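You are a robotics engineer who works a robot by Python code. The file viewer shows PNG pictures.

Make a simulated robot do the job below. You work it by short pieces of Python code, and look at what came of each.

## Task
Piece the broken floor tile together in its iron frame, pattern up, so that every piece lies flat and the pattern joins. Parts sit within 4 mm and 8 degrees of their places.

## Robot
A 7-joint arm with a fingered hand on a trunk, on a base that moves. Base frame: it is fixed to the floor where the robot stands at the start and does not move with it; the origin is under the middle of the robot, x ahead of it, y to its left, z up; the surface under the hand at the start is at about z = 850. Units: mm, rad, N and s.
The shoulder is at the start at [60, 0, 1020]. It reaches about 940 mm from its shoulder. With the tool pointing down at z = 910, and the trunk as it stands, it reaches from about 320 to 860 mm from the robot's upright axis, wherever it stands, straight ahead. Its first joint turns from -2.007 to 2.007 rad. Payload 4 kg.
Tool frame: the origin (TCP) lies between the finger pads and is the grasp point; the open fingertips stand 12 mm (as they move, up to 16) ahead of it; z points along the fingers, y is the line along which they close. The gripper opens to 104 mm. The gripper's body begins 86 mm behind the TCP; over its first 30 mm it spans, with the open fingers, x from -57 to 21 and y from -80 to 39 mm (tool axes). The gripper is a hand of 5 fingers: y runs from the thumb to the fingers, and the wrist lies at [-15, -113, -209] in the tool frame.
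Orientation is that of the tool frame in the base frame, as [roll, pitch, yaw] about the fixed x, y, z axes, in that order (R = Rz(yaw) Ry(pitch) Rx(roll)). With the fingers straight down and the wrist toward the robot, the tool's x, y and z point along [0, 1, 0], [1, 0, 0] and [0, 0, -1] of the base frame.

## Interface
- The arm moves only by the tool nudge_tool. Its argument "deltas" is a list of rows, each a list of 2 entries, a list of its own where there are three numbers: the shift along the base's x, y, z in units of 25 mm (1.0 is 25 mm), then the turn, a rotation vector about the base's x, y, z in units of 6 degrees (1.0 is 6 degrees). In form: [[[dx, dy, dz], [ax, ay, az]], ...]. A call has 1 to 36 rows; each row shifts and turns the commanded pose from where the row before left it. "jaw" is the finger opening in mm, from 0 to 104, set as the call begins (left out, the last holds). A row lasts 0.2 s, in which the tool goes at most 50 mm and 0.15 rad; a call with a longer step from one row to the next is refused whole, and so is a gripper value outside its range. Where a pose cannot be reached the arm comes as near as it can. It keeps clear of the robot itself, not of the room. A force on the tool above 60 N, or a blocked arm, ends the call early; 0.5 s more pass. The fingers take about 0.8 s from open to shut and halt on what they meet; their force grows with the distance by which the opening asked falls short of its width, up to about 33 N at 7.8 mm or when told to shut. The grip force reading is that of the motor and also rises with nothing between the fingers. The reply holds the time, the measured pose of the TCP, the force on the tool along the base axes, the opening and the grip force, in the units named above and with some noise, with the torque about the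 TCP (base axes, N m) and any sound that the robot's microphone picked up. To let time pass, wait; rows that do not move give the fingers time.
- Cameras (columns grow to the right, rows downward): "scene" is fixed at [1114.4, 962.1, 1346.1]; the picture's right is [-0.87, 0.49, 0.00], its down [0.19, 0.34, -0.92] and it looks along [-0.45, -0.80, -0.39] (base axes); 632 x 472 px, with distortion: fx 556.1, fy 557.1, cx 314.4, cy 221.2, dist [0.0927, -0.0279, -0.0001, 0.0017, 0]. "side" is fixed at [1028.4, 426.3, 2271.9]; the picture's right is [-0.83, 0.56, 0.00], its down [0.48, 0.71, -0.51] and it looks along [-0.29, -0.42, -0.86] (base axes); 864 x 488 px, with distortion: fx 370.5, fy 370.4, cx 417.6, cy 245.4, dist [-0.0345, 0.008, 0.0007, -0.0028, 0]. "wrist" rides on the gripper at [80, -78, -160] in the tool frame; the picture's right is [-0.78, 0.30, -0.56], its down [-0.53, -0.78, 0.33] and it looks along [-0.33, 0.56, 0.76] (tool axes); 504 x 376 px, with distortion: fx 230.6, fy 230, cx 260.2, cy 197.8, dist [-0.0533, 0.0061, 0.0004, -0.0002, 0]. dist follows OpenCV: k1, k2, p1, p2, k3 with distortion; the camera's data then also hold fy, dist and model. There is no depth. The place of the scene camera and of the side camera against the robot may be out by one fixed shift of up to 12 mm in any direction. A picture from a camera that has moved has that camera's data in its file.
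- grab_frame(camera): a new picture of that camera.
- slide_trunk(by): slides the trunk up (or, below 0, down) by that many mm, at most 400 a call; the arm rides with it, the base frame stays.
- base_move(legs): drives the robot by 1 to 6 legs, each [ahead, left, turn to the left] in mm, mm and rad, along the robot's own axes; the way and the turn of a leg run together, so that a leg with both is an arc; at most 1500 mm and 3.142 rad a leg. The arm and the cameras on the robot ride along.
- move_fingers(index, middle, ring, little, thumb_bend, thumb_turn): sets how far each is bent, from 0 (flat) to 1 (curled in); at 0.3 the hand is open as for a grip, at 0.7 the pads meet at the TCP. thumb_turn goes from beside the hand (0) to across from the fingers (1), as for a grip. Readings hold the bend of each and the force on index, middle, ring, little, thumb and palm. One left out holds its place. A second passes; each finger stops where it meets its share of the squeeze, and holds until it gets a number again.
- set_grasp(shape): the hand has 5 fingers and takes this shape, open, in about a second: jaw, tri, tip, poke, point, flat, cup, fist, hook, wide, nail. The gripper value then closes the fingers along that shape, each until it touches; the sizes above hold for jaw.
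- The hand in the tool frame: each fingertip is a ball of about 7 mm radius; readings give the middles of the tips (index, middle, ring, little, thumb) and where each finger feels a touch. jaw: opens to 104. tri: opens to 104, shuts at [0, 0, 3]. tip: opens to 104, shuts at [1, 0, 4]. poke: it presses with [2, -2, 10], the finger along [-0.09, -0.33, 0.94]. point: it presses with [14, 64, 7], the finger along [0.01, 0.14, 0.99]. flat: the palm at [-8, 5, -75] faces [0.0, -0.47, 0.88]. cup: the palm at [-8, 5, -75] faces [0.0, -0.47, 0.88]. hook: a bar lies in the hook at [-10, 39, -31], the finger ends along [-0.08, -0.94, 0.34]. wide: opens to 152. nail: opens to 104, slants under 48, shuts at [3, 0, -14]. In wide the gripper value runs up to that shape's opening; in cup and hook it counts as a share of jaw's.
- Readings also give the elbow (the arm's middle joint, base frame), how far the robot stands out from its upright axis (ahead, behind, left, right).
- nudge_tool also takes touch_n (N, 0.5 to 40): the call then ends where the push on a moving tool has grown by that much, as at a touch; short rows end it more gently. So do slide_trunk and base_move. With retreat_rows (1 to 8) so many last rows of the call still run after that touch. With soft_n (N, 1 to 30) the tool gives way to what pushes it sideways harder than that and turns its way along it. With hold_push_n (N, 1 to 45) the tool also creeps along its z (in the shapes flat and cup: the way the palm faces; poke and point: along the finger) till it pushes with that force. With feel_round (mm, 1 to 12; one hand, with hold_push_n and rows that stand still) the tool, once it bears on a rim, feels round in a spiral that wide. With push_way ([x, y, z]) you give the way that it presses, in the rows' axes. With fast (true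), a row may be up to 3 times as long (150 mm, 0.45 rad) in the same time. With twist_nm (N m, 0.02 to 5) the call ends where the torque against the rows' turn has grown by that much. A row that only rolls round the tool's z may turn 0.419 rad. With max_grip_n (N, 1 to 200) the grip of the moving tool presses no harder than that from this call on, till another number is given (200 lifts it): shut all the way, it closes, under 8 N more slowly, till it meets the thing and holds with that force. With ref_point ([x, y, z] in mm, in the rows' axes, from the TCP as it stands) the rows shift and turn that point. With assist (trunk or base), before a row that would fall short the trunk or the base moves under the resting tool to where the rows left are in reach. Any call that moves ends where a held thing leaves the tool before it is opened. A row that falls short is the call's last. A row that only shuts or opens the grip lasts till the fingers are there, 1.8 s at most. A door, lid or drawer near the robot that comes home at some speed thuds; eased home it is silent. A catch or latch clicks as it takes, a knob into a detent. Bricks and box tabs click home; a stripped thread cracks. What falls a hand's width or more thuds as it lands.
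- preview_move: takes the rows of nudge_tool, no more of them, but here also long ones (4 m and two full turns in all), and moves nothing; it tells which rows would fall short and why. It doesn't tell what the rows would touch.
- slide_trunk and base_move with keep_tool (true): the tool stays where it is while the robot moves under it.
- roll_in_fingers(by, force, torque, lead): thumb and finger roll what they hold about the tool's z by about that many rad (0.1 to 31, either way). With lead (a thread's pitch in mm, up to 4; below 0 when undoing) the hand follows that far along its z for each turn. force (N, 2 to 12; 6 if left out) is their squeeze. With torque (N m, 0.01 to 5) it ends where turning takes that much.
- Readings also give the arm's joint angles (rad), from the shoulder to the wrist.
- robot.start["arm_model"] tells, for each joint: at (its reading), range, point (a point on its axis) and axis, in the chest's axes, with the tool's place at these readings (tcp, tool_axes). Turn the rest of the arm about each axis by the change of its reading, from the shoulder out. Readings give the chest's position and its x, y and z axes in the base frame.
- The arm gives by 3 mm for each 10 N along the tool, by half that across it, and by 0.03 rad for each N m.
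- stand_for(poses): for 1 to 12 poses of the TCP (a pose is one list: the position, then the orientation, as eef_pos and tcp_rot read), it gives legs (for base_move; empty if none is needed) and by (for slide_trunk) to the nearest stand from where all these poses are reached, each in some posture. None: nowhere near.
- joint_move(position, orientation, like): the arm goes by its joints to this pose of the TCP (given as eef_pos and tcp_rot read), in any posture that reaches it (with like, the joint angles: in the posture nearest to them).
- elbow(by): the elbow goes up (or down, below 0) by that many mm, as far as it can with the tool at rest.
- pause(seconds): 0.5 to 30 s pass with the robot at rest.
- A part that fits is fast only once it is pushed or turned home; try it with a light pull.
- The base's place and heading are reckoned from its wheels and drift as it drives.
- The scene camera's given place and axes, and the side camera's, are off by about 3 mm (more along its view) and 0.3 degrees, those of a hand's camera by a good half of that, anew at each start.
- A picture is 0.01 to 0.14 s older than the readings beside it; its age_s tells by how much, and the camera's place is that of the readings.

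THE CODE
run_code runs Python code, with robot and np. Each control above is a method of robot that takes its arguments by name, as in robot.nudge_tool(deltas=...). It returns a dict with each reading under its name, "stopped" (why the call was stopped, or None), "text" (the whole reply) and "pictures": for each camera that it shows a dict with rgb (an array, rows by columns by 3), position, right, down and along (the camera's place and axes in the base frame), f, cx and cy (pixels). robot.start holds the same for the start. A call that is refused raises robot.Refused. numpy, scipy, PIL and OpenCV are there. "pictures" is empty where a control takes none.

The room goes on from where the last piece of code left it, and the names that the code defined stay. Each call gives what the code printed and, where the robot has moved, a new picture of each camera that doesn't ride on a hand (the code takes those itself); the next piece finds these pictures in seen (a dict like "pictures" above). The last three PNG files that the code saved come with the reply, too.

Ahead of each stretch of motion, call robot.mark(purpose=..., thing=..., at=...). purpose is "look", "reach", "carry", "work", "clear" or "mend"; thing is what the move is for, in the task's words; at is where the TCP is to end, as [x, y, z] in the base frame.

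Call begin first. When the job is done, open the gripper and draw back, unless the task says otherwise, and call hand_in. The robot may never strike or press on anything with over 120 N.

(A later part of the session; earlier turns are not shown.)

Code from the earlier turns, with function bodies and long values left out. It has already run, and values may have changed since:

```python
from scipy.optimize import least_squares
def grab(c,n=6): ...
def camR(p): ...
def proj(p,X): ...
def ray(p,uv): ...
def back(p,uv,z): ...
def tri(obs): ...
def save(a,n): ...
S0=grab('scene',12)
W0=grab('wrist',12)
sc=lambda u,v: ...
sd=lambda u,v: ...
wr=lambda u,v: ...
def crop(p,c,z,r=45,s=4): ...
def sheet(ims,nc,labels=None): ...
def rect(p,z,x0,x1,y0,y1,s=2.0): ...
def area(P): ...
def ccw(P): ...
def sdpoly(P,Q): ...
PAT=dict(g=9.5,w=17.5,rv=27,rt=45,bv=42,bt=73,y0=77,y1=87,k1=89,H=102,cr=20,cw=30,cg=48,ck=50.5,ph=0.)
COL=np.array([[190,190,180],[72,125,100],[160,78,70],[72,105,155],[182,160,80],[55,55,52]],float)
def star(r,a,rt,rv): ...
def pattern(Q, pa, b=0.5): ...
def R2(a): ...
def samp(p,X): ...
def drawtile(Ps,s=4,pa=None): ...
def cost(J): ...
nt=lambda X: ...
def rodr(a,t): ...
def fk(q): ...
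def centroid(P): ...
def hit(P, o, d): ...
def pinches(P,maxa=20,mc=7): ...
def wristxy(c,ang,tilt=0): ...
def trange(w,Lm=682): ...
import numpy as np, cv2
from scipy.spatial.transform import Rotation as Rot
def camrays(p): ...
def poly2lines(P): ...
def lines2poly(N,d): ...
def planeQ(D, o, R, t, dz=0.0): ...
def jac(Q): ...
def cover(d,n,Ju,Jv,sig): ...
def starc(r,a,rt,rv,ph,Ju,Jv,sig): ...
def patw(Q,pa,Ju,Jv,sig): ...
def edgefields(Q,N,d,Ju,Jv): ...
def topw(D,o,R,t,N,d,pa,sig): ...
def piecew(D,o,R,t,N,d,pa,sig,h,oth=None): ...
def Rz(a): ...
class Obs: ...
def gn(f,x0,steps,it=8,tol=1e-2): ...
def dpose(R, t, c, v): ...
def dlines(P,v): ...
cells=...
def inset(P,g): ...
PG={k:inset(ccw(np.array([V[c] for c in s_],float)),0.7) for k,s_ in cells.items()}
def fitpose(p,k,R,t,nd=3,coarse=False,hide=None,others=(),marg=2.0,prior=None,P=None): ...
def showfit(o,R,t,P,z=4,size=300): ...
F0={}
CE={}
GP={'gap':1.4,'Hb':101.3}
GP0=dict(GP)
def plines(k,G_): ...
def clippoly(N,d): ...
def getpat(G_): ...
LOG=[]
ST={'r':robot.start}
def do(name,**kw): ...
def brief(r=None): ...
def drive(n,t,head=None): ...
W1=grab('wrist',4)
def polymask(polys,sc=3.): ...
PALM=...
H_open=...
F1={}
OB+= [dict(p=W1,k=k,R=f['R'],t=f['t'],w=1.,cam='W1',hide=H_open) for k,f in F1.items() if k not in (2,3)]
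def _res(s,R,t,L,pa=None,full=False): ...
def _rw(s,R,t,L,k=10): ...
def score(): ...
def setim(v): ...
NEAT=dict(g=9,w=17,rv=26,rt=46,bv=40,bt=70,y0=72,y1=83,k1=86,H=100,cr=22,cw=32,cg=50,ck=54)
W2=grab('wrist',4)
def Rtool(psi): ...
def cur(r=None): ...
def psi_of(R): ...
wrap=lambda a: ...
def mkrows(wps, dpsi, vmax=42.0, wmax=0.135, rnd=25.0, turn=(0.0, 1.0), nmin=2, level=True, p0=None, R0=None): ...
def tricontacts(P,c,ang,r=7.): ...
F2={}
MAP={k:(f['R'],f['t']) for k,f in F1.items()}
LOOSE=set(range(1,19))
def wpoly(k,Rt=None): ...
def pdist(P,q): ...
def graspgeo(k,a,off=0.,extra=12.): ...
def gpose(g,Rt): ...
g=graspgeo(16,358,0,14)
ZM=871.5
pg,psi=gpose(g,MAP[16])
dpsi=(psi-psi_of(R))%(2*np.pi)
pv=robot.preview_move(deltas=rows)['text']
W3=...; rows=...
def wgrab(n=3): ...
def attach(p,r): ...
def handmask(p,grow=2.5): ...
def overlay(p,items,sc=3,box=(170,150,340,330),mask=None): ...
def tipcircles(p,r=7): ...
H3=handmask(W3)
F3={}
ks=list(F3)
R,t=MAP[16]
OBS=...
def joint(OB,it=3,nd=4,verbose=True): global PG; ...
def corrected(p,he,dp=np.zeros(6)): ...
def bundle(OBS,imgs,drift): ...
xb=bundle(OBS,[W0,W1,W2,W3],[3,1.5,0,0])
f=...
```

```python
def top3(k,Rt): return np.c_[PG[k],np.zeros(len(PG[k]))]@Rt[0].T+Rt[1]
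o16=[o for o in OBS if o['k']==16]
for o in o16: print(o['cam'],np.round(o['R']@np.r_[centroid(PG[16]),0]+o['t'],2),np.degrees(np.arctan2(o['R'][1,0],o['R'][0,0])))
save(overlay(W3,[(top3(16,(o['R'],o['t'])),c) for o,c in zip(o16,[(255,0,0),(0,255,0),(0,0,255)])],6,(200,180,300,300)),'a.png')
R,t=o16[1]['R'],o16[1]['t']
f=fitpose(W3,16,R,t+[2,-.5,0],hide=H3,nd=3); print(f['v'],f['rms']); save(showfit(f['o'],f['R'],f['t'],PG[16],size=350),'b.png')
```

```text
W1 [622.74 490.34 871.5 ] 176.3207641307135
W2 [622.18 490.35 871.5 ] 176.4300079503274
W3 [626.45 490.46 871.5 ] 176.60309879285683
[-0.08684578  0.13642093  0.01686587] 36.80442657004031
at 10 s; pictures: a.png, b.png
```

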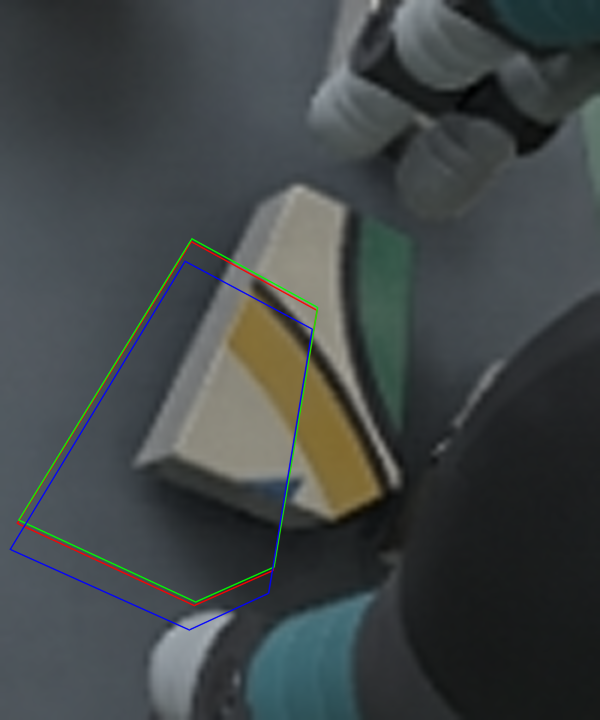

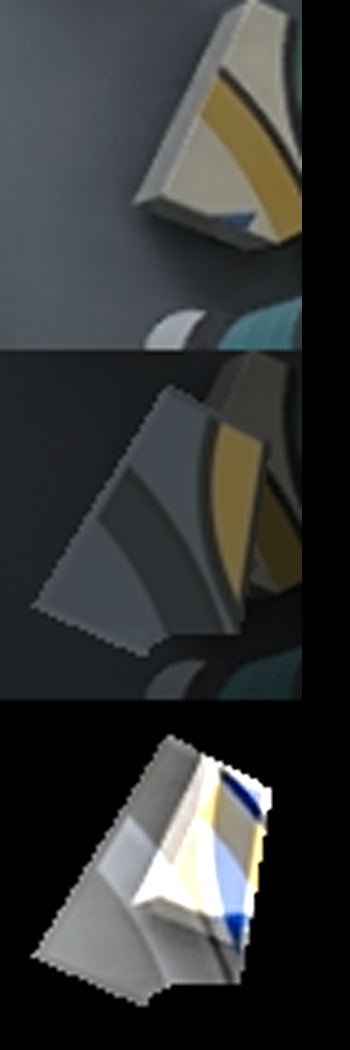

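```python
S1=grab('scene',6); D1=grab('side',6)
a=np.concatenate([S0['rgb'][220:450,200:610],S1['rgb'][220:450,200:610]],0); save(cv2.resize(a,None,fx=3,fy=3,interpolation=cv2.INTER_CUBIC),'a.png')
def search(p,k,Rt,hide=None,rng=40,arng=25,astep=5,z=None):
    R,t=Rt; c=centroid(PG[k]); cw=R@np.r_[c,0]+t; th=np.arctan2(R[1,0],R[0,0]); z=cw[2] if z is None else z
    q=np.stack(np.meshgrid(np.arange(-45,45,2.5),np.arange(-45,45,2.5)),-1).reshape(-1,2)+c; sd=sdpoly(PG[k],q); q=q[sd<-.5]
    ref=pattern(q,{**PAT,'ph':0},1.2)@COL; ref=ref-ref.mean(0)
    n=rng+50; gx=np.stack(np.meshgrid(np.arange(-n,n+1.),np.arange(-n,n+1.),indexing='ij'),-1)+cw[:2]
    uv=proj(p,np.concatenate([gx,np.full(gx.shape[:2]+(1,),z)],-1)).astype(np.float32)
    I=cv2.GaussianBlur(cv2.remap(p['rgb'].astype(np.float32),uv[...,0],uv[...,1],cv2.INTER_LINEAR),(0,0),1.0)
    ok=np.ones((376,504),np.float32) if hide is None else (~hide).astype(np.float32)
    if p['rgb'].shape[:2]!=ok.shape: ok=np.ones(p['rgb'].shape[:2],np.float32)
    OK=cv2.remap(ok,uv[...,0],uv[...,1],cv2.INTER_NEAREST)
    ds=np.stack(np.meshgrid(np.arange(-rng,rng+1,2),np.arange(-rng,rng+1,2)),-1).reshape(-1,2); best=(-9,)
    for da in np.radians(np.arange(-arng,arng+.1,astep)):
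        ij=np.round((q-c)@R2(th+da).T).astype(int)[None]+ds[:,None]+n
        v=I[ij[...,0],ij[...,1]]; w=OK[ij[...,0],ij[...,1]][...,None]; sw=w.sum(1,keepdims=True)+1e-6
        v=(v-(v*w).sum(1,keepdims=True)/sw)*w; rf=(ref[None]-(ref[None]*w).sum(1,keepdims=True)/sw)*w
        s=(v*rf).sum((1,2))/np.sqrt(((v*v).sum((1,2))+1e3)*((rf*rf).sum((1,2))+1e3))*(sw[:,0,0]/len(q))**.25
        i=s.argmax()
        if s[i]>best[0]: best=(s[i],da,ds[i])
    s,da,d=best; R2_,t2=dpose(R,t,c,[d[0],d[1],da,z-cw[2]]); return (R2_,t2),s
def cyaw(k,Rt): return np.r_[Rt[0]@np.r_[centroid(PG[k]),0]+Rt[1],np.degrees(np.arctan2(Rt[0][1,0],Rt[0][0,0]))]
OBS=[o for o in OBS if not(o['k']==16 and o['cam']=='W3')]
Rt,s=search(W3,16,(R,t),H3,z=872); print(s,cyaw(16,Rt))
f=fitpose(W3,16,*Rt,hide=H3,nd=3,coarse=True); print(cyaw(16,(f['R'],f['t'])),f['rms']); F3[16]=f
f4=fitpose(W3,16,f['R'],f['t'],hide=H3,nd=6); print(f4['v'],f4['rms'])
save(showfit(f['o'],f['R'],f['t'],PG[16],size=300),'b.png')
```

```text
0.9677483281724696 [ 602.17953081  508.35302858  872.         -178.56999205]
[ 602.72779254  508.88474672  872.         -178.96237924] 7.019553396538737
[ 5.95063150e-01 -8.35566021e-01 -8.91919785e-04  1.53675129e+00
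 -7.32255973e-03 -6.89573256e-03] 6.8559345988371385
at 10 s; pictures: a.png, b.png
```

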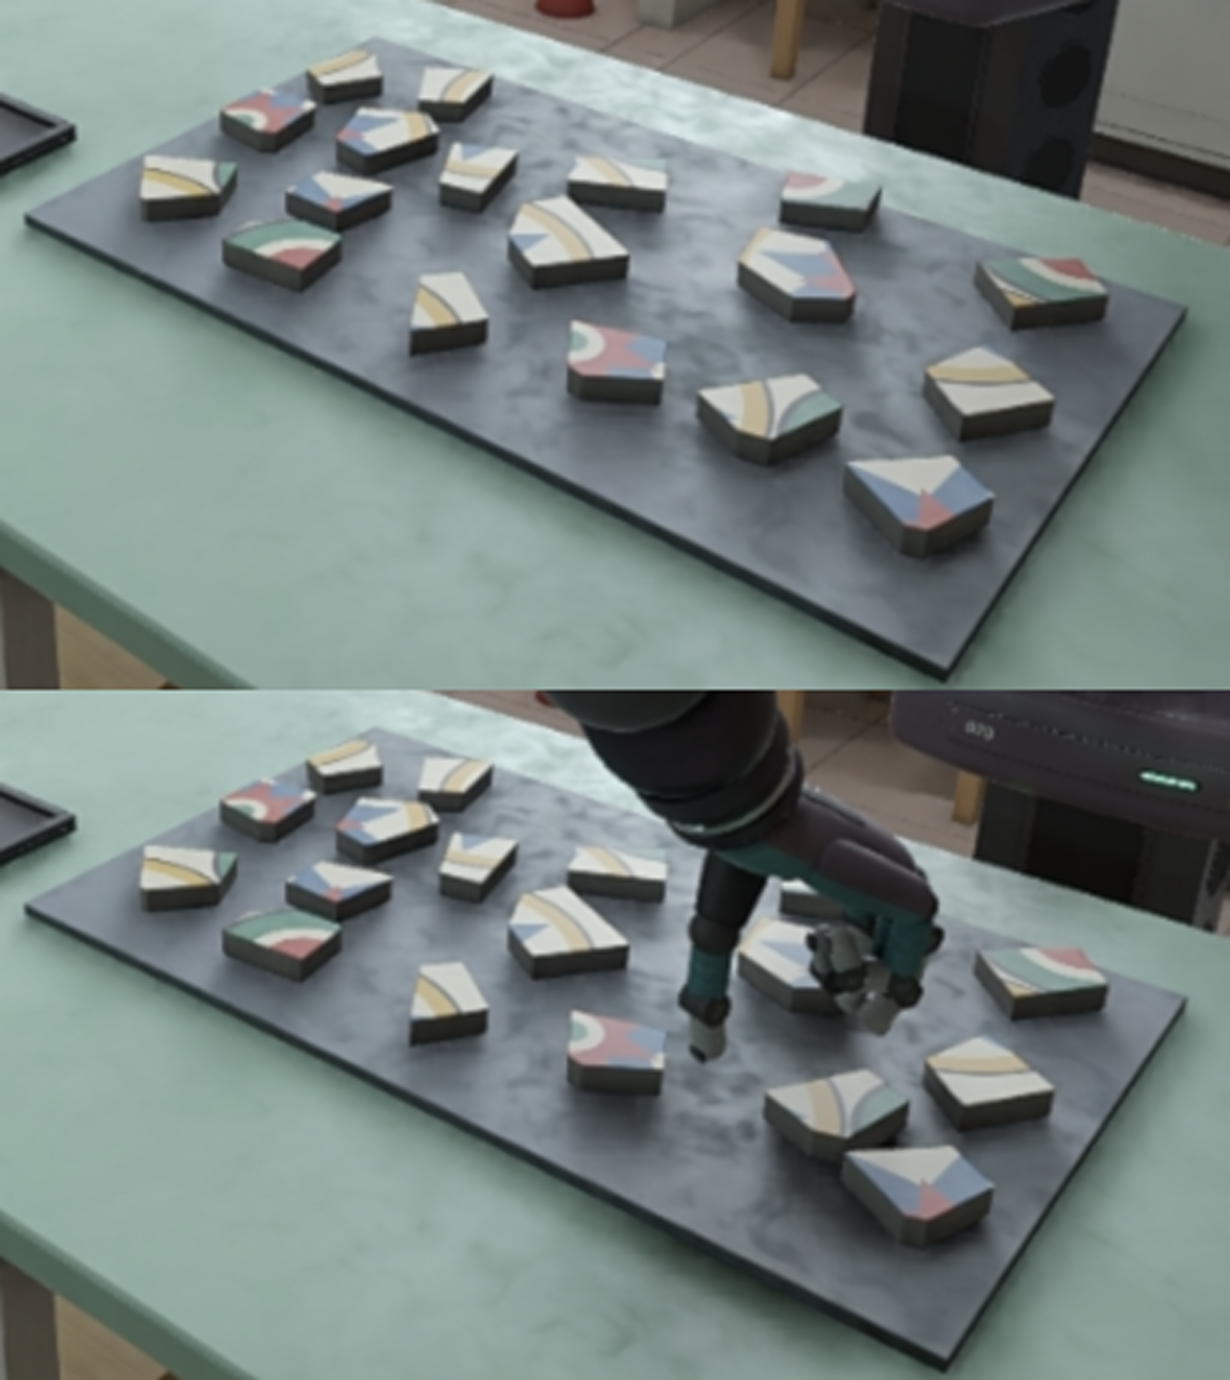

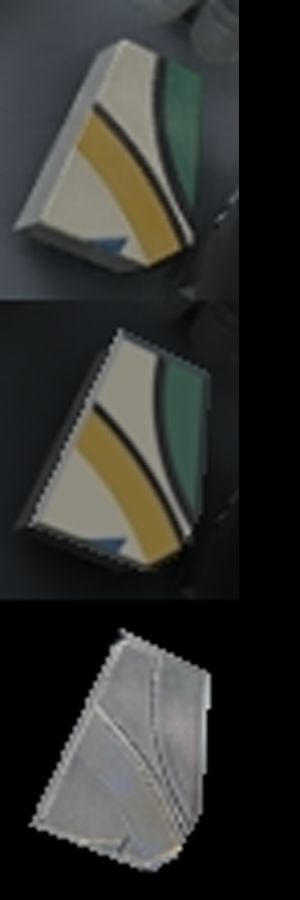

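```python
HE=xb[:6].copy(); ZM=872.6
def wg(n=3):
    p=wgrab(n); return corrected(p,HE)
W3c=corrected(W3,HE)
def atz(k,Rt,p,z):
    X=Rt[0]@np.r_[centroid(PG[k]),0]+Rt[1]; C=p['position']; X2=C+(X-C)*(z-C[2])/(X[2]-C[2]); return Rt[0],Rt[1]+X2-X
# map from the corrected far views, then the near view
for img,dp,name in ((W0,xb[7:13],'W'),(W1,xb[13:19],'W1'),(W2,xb[19:25],'W2')):
    q=corrected(img,HE,dp)
    for o in OBS:
        if o['cam']==name:
            uv=proj(img,o['R']@np.r_[centroid(PG[o['k']]),0]+o['t']); X=back(q,[uv],ZM)[0]
            MAP[o['k']]=(o['R'],X-o['R']@np.r_[centroid(PG[o['k']]),0])
for k,f in F3.items():
    f=fitpose(W3c,k,*atz(k,(f['R'],f['t']),W3,ZM),hide=H3,nd=3,coarse=(k!=16)); print(k,np.round(cyaw(k,(f['R'],f['t']))-cyaw(k,MAP[k]),2),round(f['rms'],1)); MAP[k]=(f['R'],f['t'])
def height(p,uvt,uvb,z):
    X=back(p,[uvt],z)[0]; hs=np.arange(5,25,.1); e=[np.linalg.norm(proj(p,X-[0,0,h])-uvb) for h in hs]; return hs[np.argmin(e)],min(e)
print(height(W3c,wr(243,265),wr(244,296),ZM),height(W3c,wr(448,243),wr(445,274),ZM),height(W3c,wr(578,492),wr(581,513),ZM))
for a in (354,358):
  g=graspgeo(16,a,0,12); print(a,g['op'],g['clear'],np.round(g['ct'],1).tolist())
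  pg,psi=gpose(g,MAP[16]); p,R=cur(); dpsi=wrap(psi-psi_of(R)); print(pg,np.degrees(dpsi))
  print(robot.preview_move(deltas=mkrows([pg+[0,0,20],pg+[0,0,-1]],dpsi,turn=(0,.6),rnd=10))['text'])
```

```text
16 [ -24.05   18.97   -0.   -355.54] 6.9
15 [ 0.07 -0.13  0.    0.05] 7.1
12 [-0.07 -0.18  0.   -0.27] 5.8
13 [-0.12 -0.06 -0.    0.03] 8.0
7 [-0.07 -0.05  0.    0.3 ] 7.7
8 [-0.3   0.09  0.    0.03] 9.3
6 [-0.16 -0.21  0.   -0.1 ] 5.8
(np.float64(13.699999999999969), np.float64(0.26327242988186866)) (np.float64(15.099999999999964), np.float64(1.6523710092632735)) (np.float64(9.499999999999984), np.float64(4.924480367993449))
354 68.71950595350074 2.8030165833342675 [[35.1, 6.0, 2.0, 7.5], [36.9, 6.0, 2.0, 1.5], [32.9, -4.8, 4.0, 12.3]]
[599.53392821 509.79081404 872.6       ] 1.490648015555331
every row is in reach
fingertips at the last pose, as now bent (base frame): [[557.0, 506.0, 867.0], [559.0, 524.0, 867.0], [609.0, 535.0, 927.0], [612.0, 547.0, 933.0], [643.0, 507.0, 868.0]]
358 67.21570375902249 3.86277358963466 [[35.5, 2.0, 2.0, 5.0], [36.1, 2.0, 2.0, 4.1], [32.8, -0.8, 4.0, 10.0]]
[599.58305372 509.67928565 872.6       ] 5.490648015555337
every row is in reach
fingertips at the last pose, as now bent (base frame): [[558.0, 503.0, 867.0], [558.0, 521.0, 867.0], [608.0, 535.0, 927.0], [610.0, 547.0, 933.0], [643.0, 510.0, 868.0]]
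at 10 s; pictures: scene, side
```

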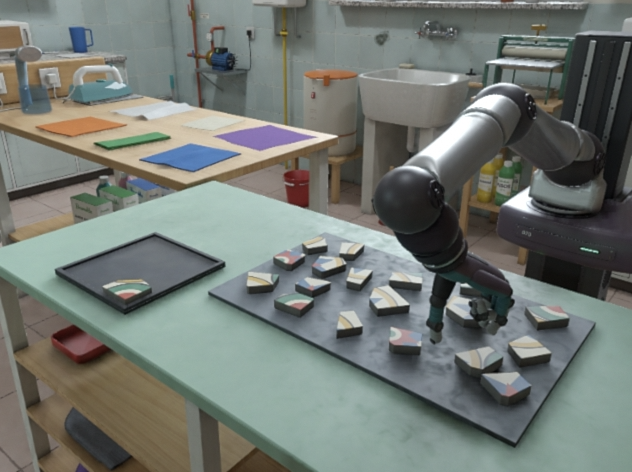

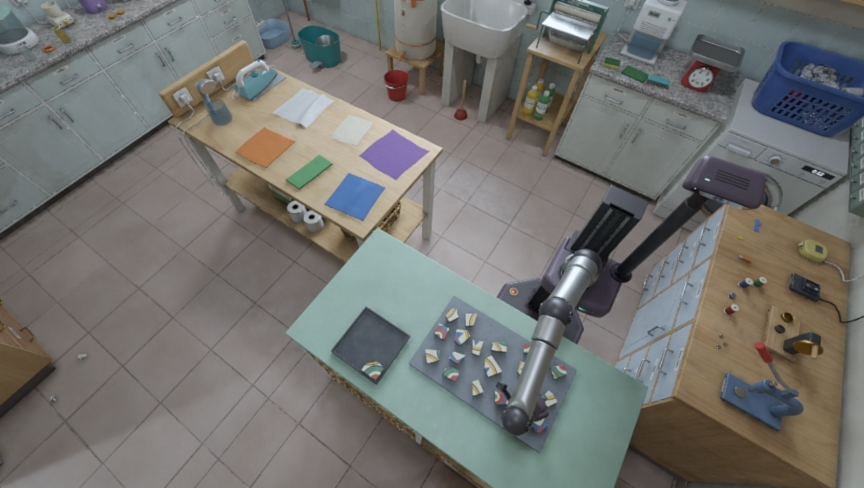

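```python
HT=14.
g=graspgeo(16,358,0,10); pg,psi=gpose(g,MAP[16]); p,R=cur(); dpsi=wrap(psi-psi_of(R)); print(g['op'],g['clear'])
robot.mark(purpose='reach',thing='tile piece 16 (far edge)',at=(pg+[0,0,-1]).tolist())
r=do('nudge_tool',deltas=mkrows([pg+[0,0,15]],dpsi,vmax=16),jaw=round(g['op'],1)); brief(); print(r['fingertips']); print('aim',pg+[0,0,15],wrap(psi+np.pi/2))
W4=wg(); H4=handmask(W4)
f=fitpose(W4,16,*MAP[16],hide=H4,coarse=True); print(cyaw(16,(f['R'],f['t']))-cyaw(16,MAP[16]),f['rms'])
save(overlay(W4,tipcircles(W4)+[(top3(16,(f['R'],f['t'])),(255,0,255))],6,(190,140,330,330)),'a.png')
```

```text
65.21570375902249 4.805803216903467
{'time': 11.1, 'eef_pos': [600.6, 509.7, 889.0], 'tcp_rot': [-3.141, 0.005, -1.593], 'contact_force': [0.1, -0.3, -0.5], 'finger_gap': 65.6, 'grasp_force': 0.1, 'finger forces': [0.0, 0.0, 0.0, 0.0, 0.0, 0.0], 'joint angles': [0.072, 1.161, 0.443, 0.637, -0.042, 1.927, -2.519], 'robot x, y, heading': [55.0, 217.2, 0.379], 'chest position': [61.4, 216.5, 1020.7]}
[[9.3, 40.2, 3.7], [-10.1, 40.0, 3.5], [-25.1, -7.0, -55.0], [-36.4, -9.9, -62.3], [0.0, -41.2, 2.8]]
aim [599.58305372 509.67928565 887.6       ] -1.5901517433659365
[-1.67873723  0.34016458  0.          0.10900273] 9.0493074472515
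at 11 s; pictures: scene, side, a.png
```

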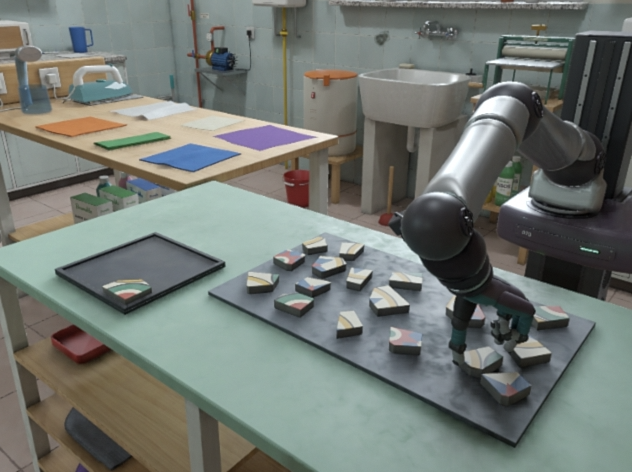

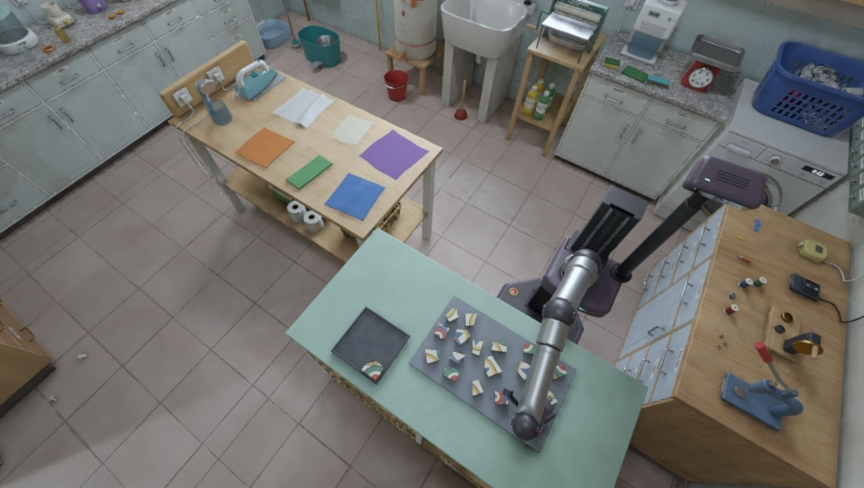

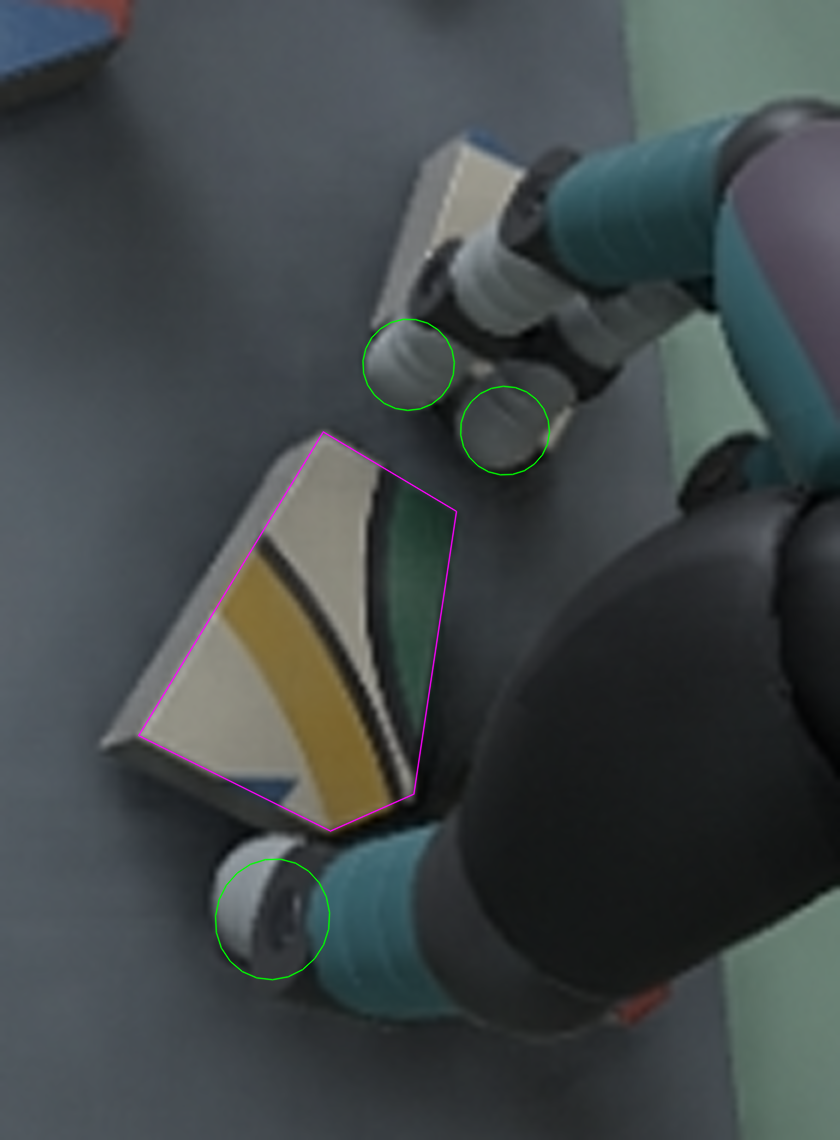

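```python
ims_=(W0,W1,W2,W3,W4)
CAMP=np.mean([p['Rt'].T@(p['raw'][0]-p['tcp']) for p in ims_],0); CAMR=Rot.from_matrix([p['raw'][1]@p['Rt'] for p in ims_]).mean().as_matrix(); print(CAMP)
def fuse(p,wc=0.35):
    # tool pose from the reading and from the camera's own pose; camera then rides rigidly on it
    pos,Rc=p['raw']; Rt2=Rc.T@CAMR; t2=pos-Rt2@CAMP
    Rt=Rot.from_rotvec(wc*Rot.from_matrix(Rt2@p['Rt'].T).as_rotvec()).as_matrix()@p['Rt']; t=p['tcp']*(1-wc)+wc*t2
    return setcam(p,t,Rt)
def setcam(p,t,Rt):
    q=dict(p); q['tcp'],q['Rt']=t,Rt; q['position']=t+Rt@(CAMP+HE[:3])
    q['right'],q['down'],q['along']=CAMR@Rot.from_rotvec(HE[3:]).as_matrix().T@Rt.T; return q
def wg(n=3): return fuse(wgrab(n))
W4f=setcam(W4,*cur()); W4f=fuse(W4f)
f=fitpose(W4f,16,f['R'],f['t'],hide=H4); MAP[16]=(f['R'],f['t']); print(cyaw(16,MAP[16]))
def small(d,dpsi=0.,n=None,**kw):
    d=np.array(d,float); n=n or max(1,int(np.ceil(np.linalg.norm(d)/8)))
    return [[(d/n/25).tolist(),[0,0,float(np.degrees(dpsi)/6/n)]] for _ in range(n)]
pg,psi=gpose(g,MAP[16]); d=pg+[0,0,-1.1]-W4f['tcp']; dpsi=wrap(psi-psi_of(W4f['Rt'])); print(d,dpsi)
r=do('nudge_tool',deltas=small([d[0],d[1],-3],dpsi,1)+small([0,0,d[2]+3],0,3),touch_n=3); brief()
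if not r['stopped']:
    r=do('nudge_tool',deltas=small([0,0,0],0,1),jaw=0,max_grip_n=9); print(r['text'])
W5=wg(); H5=handmask(W5)
f=fitpose(W5,16,*MAP[16],hide=H5,coarse=True); print(cyaw(16,(f['R'],f['t']))-cyaw(16,MAP[16]),f['rms'])
save(overlay(W5,tipcircles(W5)+[(top3(16,(f['R'],f['t'])),(255,0,255))],6,(190,140,330,330)),'a.png')
```

```text
[  79.72887202  -78.01061137 -159.71184173]
[ 600.0532702   510.28212151  872.6        -178.9144923 ]
[ -1.60017935   0.70960563 -17.31032487] 0.0061490116781692805
STOPPED nudge_tool stopped in row 4: the force on the tool changed by as much as was asked; the commanded pose now lies on the row's line, as far along as the tool got
{'time': 12.7, 'eef_pos': [600.0, 511.0, 875.3], 'tcp_rot': [-3.141, 0.006, -1.583], 'contact_force': [-0.7, 0.4, 0.0], 'finger_gap': 66.3, 'grasp_force': 0.1, 'finger forces': [0.0, 0.0, 0.0, 0.1, 0.0, 0.0], 'joint angles': [0.068, 1.175, 0.442, 0.649, -0.049, 1.906, -2.529], 'robot x, y, heading': [55.0, 217.2, 0.379], 'chest position': [61.4, 216.5, 1020.6]}
[0.77012025 0.28441046 0.         0.094654  ] 7.9270991959939785
at 13 s; pictures: scene, side, a.png
```

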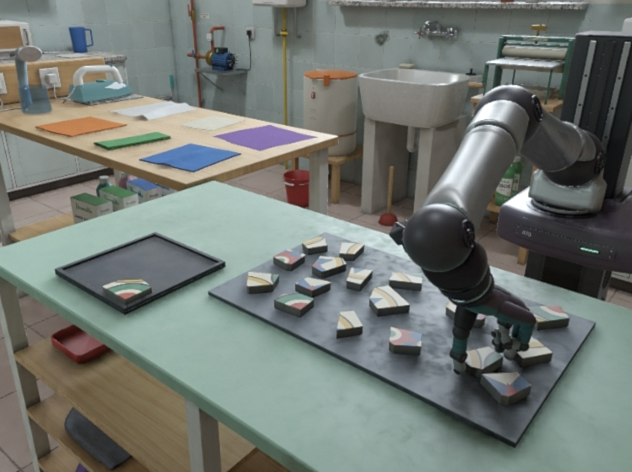

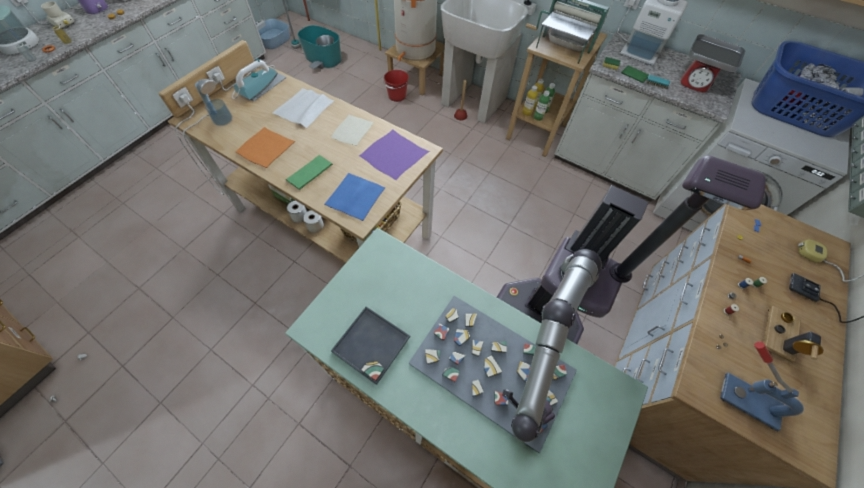

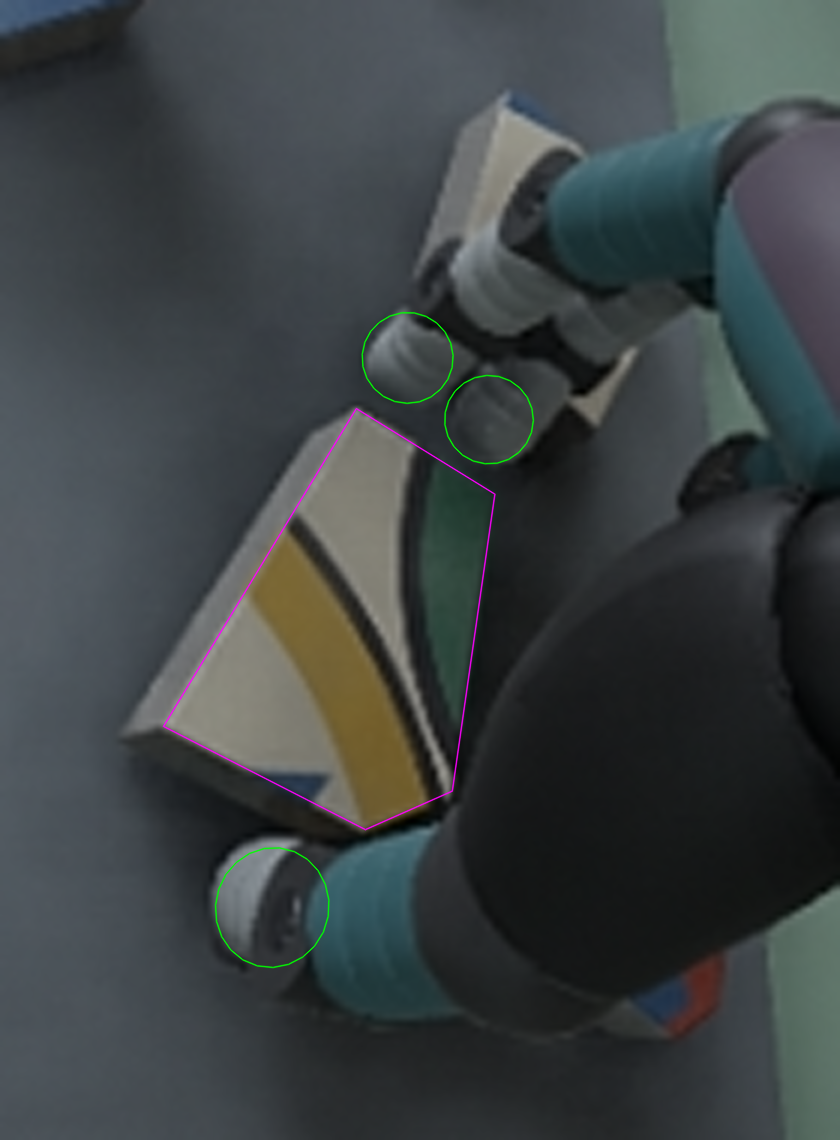

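```python
print(ST['r']['text'])
S2=grab('scene',8)
a=overlay(S2,[],10,(430,290,570,410)); save(a,'a.png')
b=np.concatenate([cv2.resize(x['rgb'][320:410,440:570],None,fx=7,fy=7,interpolation=cv2.INTER_CUBIC) for x in (S0,S2)],1); save(b,'b.png')
print(np.round(wpoly(17),1)); print(np.round(wpoly(18),1)); print(np.round(wpoly(16),1))
print([np.round(W5['tcp']+W5['Rt']@W5['tips'][i],1) for i in (0,1,4)])
save(overlay(W5,[(top3(17,MAP[17]),(255,0,255)),(top3(18,MAP[18]),(255,0,255))],6,(190,140,330,330)),'c.png')
```

```text
time: 12.7
eef_pos: [600.0, 511.0, 875.3]
tcp_rot: [-3.141, 0.006, -1.583]
contact_force: [-0.7, 0.4, 0.0]
torque: [0.0, 0.01, 0.01]
finger_gap: 66.3
grasp_force: 0.1
shape: tri
bend: [0.45, 0.45, 0.95, 0.96, 0.44, 0.99]
finger forces: [0.0, 0.0, 0.0, 0.1, 0.0, 0.0]
fingertips: [[9.3, 40.2, 3.7], [-7.8, 39.6, 4.3], [-25.1, -7.0, -55.0], [-36.4, -9.9, -62.3], [0.0, -41.2, 2.8]]
joint angles: [0.068, 1.175, 0.442, 0.649, -0.049, 1.906, -2.529]
elbow: [422.8, 334.3, 1155.1]
joints allow a turn about the tool's z of: [5.411, -0.349]
trunk travel left (down, up): [-601.0, 389.0]
robot x, y, heading: [55.0, 217.2, 0.379]
stands out: [779.0, 276.0, 276.0, 276.0]
chest position: [61.4, 216.5, 1020.6]
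chest axes: [[0.9297, 0.3683, -0.0023], [-0.3683, 0.9297, -0.0007], [0.0018, 0.0015, 1.0]]
stopped in row 4: the force on the tool changed by as much as was asked; the commanded pose now lies on the row's line, as far along as the tool got
[[499.  505.4]
 [504.7 501.3]
 [541.3 502.8]
 [553.9 536.4]
 [506.2 547. ]]
[[581.1 555.4]
 [625.6 537.4]
 [633.7 578.3]
 [627.1 584.5]
 [586.4 582.5]]
[[625.9 520.2]
 [615.7 531.4]
 [571.  524.1]
 [571.5 497.5]
 [625.8 488.7]]
[array([558.9, 503. , 871.7]), array([559.7, 520.1, 871.2]), array([640.4, 511.3, 872.7])]
at 13 s; pictures: a.png, b.png, c.png
```

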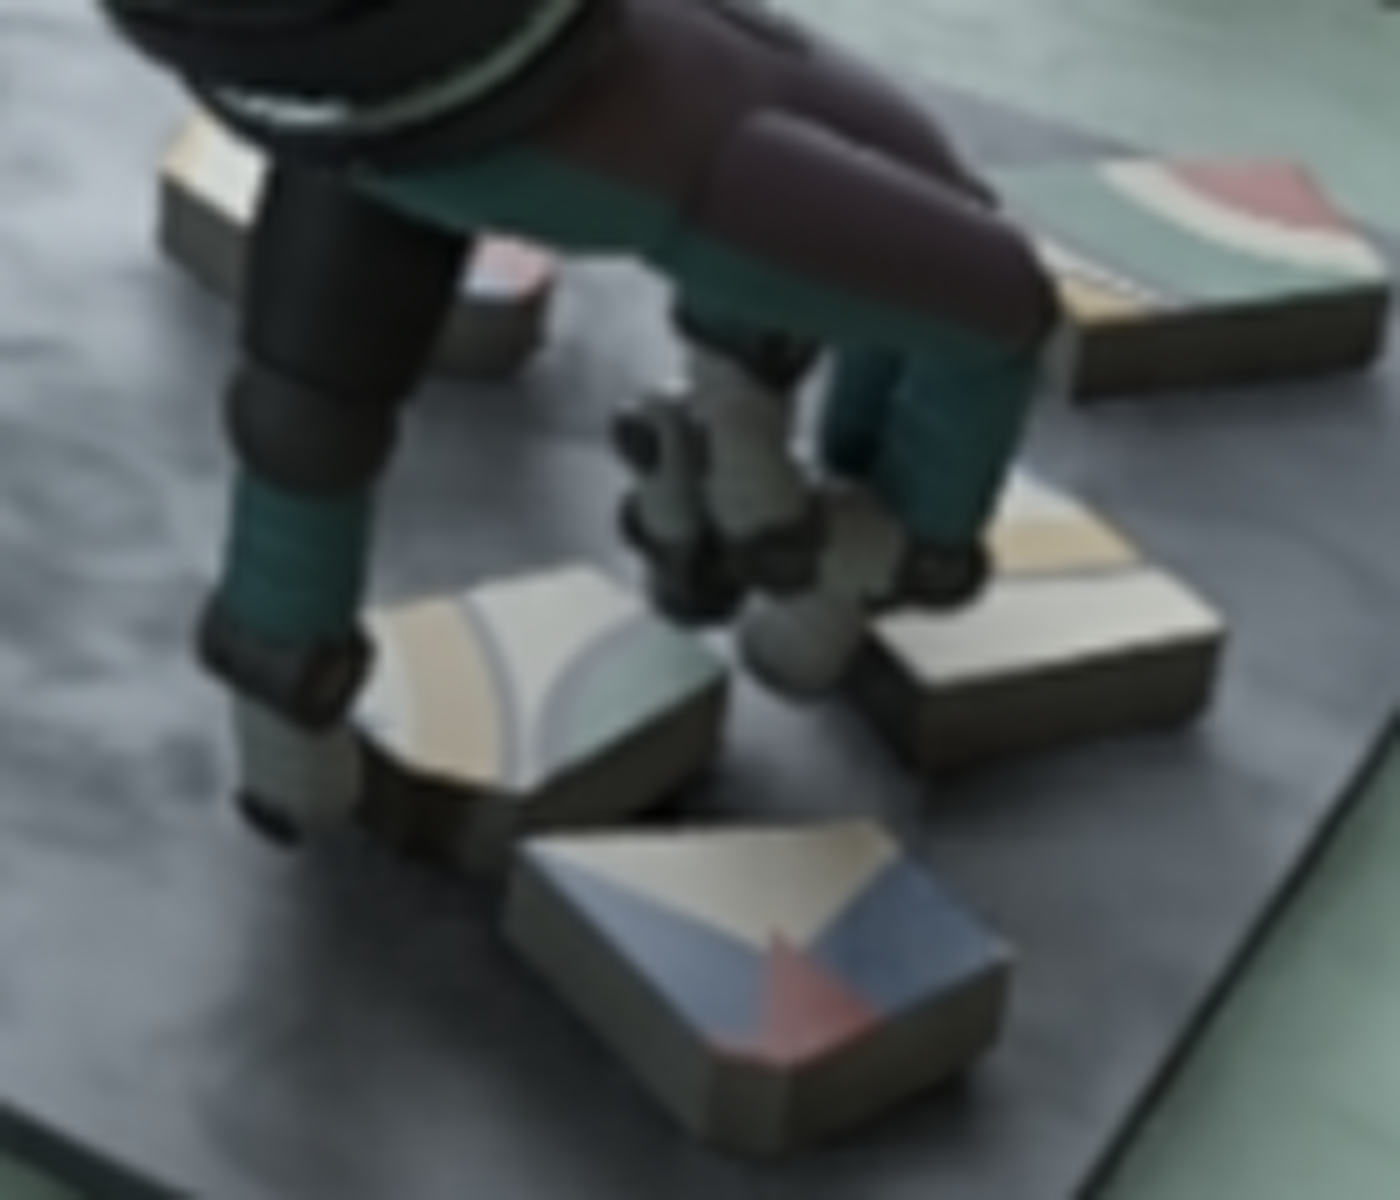

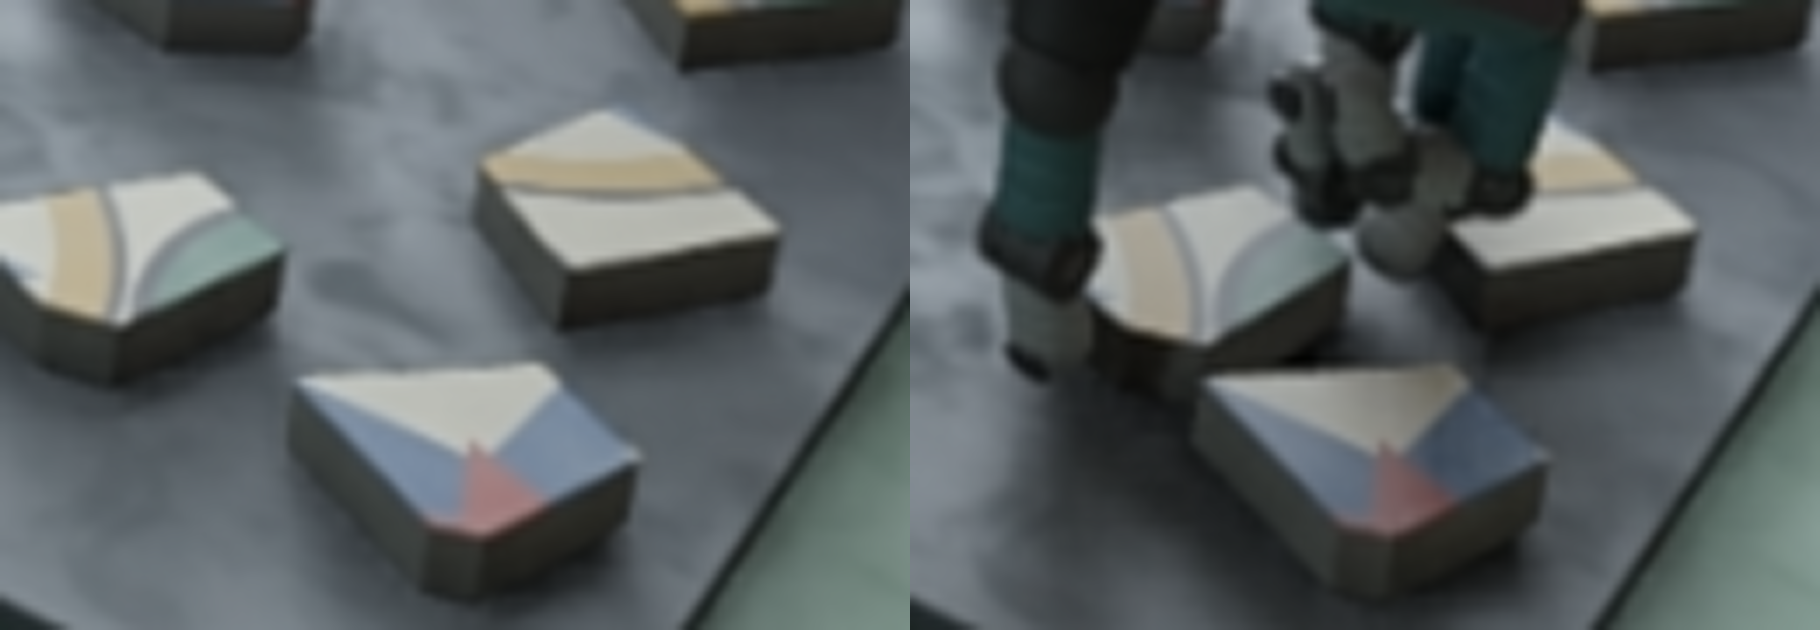

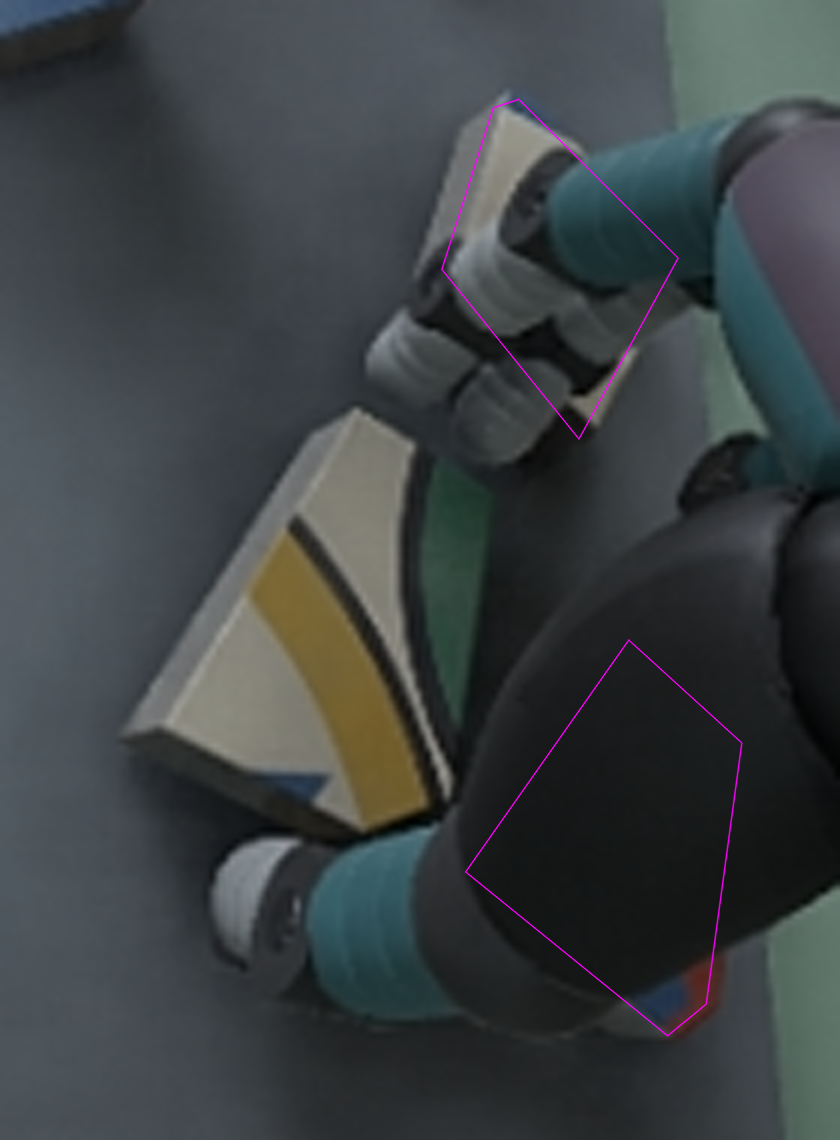

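```python
r=do('nudge_tool',deltas=small([0,0,0],0,1)+small([0.3,-0.3,-3.6],0,2),jaw=59,touch_n=4); brief()
if not r['stopped']:
    r=do('nudge_tool',deltas=small([0,0,0],0,1),jaw=0,max_grip_n=9); print(r['text'])
W5=wg(); H5=handmask(W5)
f=fitpose(W5,16,*MAP[16],hide=H5,coarse=True); print(cyaw(16,(f['R'],f['t']))-cyaw(16,MAP[16]),f['rms'])
f6=fitpose(W5,16,f['R'],f['t'],hide=H5,nd=6); print(f6['v'],f6['rms'])
save(overlay(W5,tipcircles(W5)+[(top3(16,(f['R'],f['t'])),(255,0,255))],6,(190,140,330,330)),'a.png')
```

```text
{'time': 13.8, 'eef_pos': [598.3, 510.1, 871.6], 'tcp_rot': [-3.141, 0.006, -1.583], 'contact_force': [0.1, -0.9, 2.7], 'finger_gap': 59.5, 'grasp_force': 0.1, 'finger forces': [0.1, 2.9, 0.0, 0.0, 0.1, 0.0], 'joint angles': [0.07, 1.176, 0.442, 0.654, -0.049, 1.899, -2.531], 'robot x, y, heading': [55.0, 217.2, 0.379], 'chest position': [61.3, 216.4, 1020.7]}
time: 15.1
eef_pos: [598.8, 511.7, 871.7]
tcp_rot: [-3.141, 0.006, -1.583]
contact_force: [-0.3, 0.6, 2.6]
mean force: [0.01, -0.31, 1.9]
torque: [0.0, 0.04, -0.02]
finger_gap: 49.1
grasp_force: 9.1
shape: tri
bend: [0.51, 0.51, 0.99, 1.0, 0.51, 1.0]
finger forces: [4.7, 4.3, 0.0, 0.2, 8.4, 0.1]
fingertips: [[7.6, 31.2, 4.3], [-8.6, 31.1, 4.4], [-25.3, -7.7, -61.3], [-35.3, -8.1, -67.8], [0.3, -33.5, 2.6]]
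touch: [[8.3, 26.1, 3.9], [-8.3, 26.6, 4.2], -, -, [-0.4, -28.0, 3.6]]
joint angles: [0.068, 1.178, 0.442, 0.656, -0.049, 1.897, -2.531]
elbow: [422.8, 334.3, 1155.1]
joints allow a turn about the tool's z of: [5.411, -0.524]
trunk travel left (down, up): [-601.0, 389.0]
robot x, y, heading: [55.0, 217.2, 0.379]
stands out: [778.0, 276.0, 276.0, 276.0]
chest position: [61.2, 216.5, 1020.7]
chest axes: [[0.9297, 0.3683, -0.0021], [-0.3683, 0.9297, -0.0007], [0.0017, 0.0014, 1.0]]
[-0.23936434 -0.53296681  0.         -0.07120114] 8.155629179651616
[ 0.01160278 -0.20842829  0.01121212  0.28055918 -0.01265453  0.02140345] 7.858991192489306
at 15 s; pictures: scene, side, a.png
```

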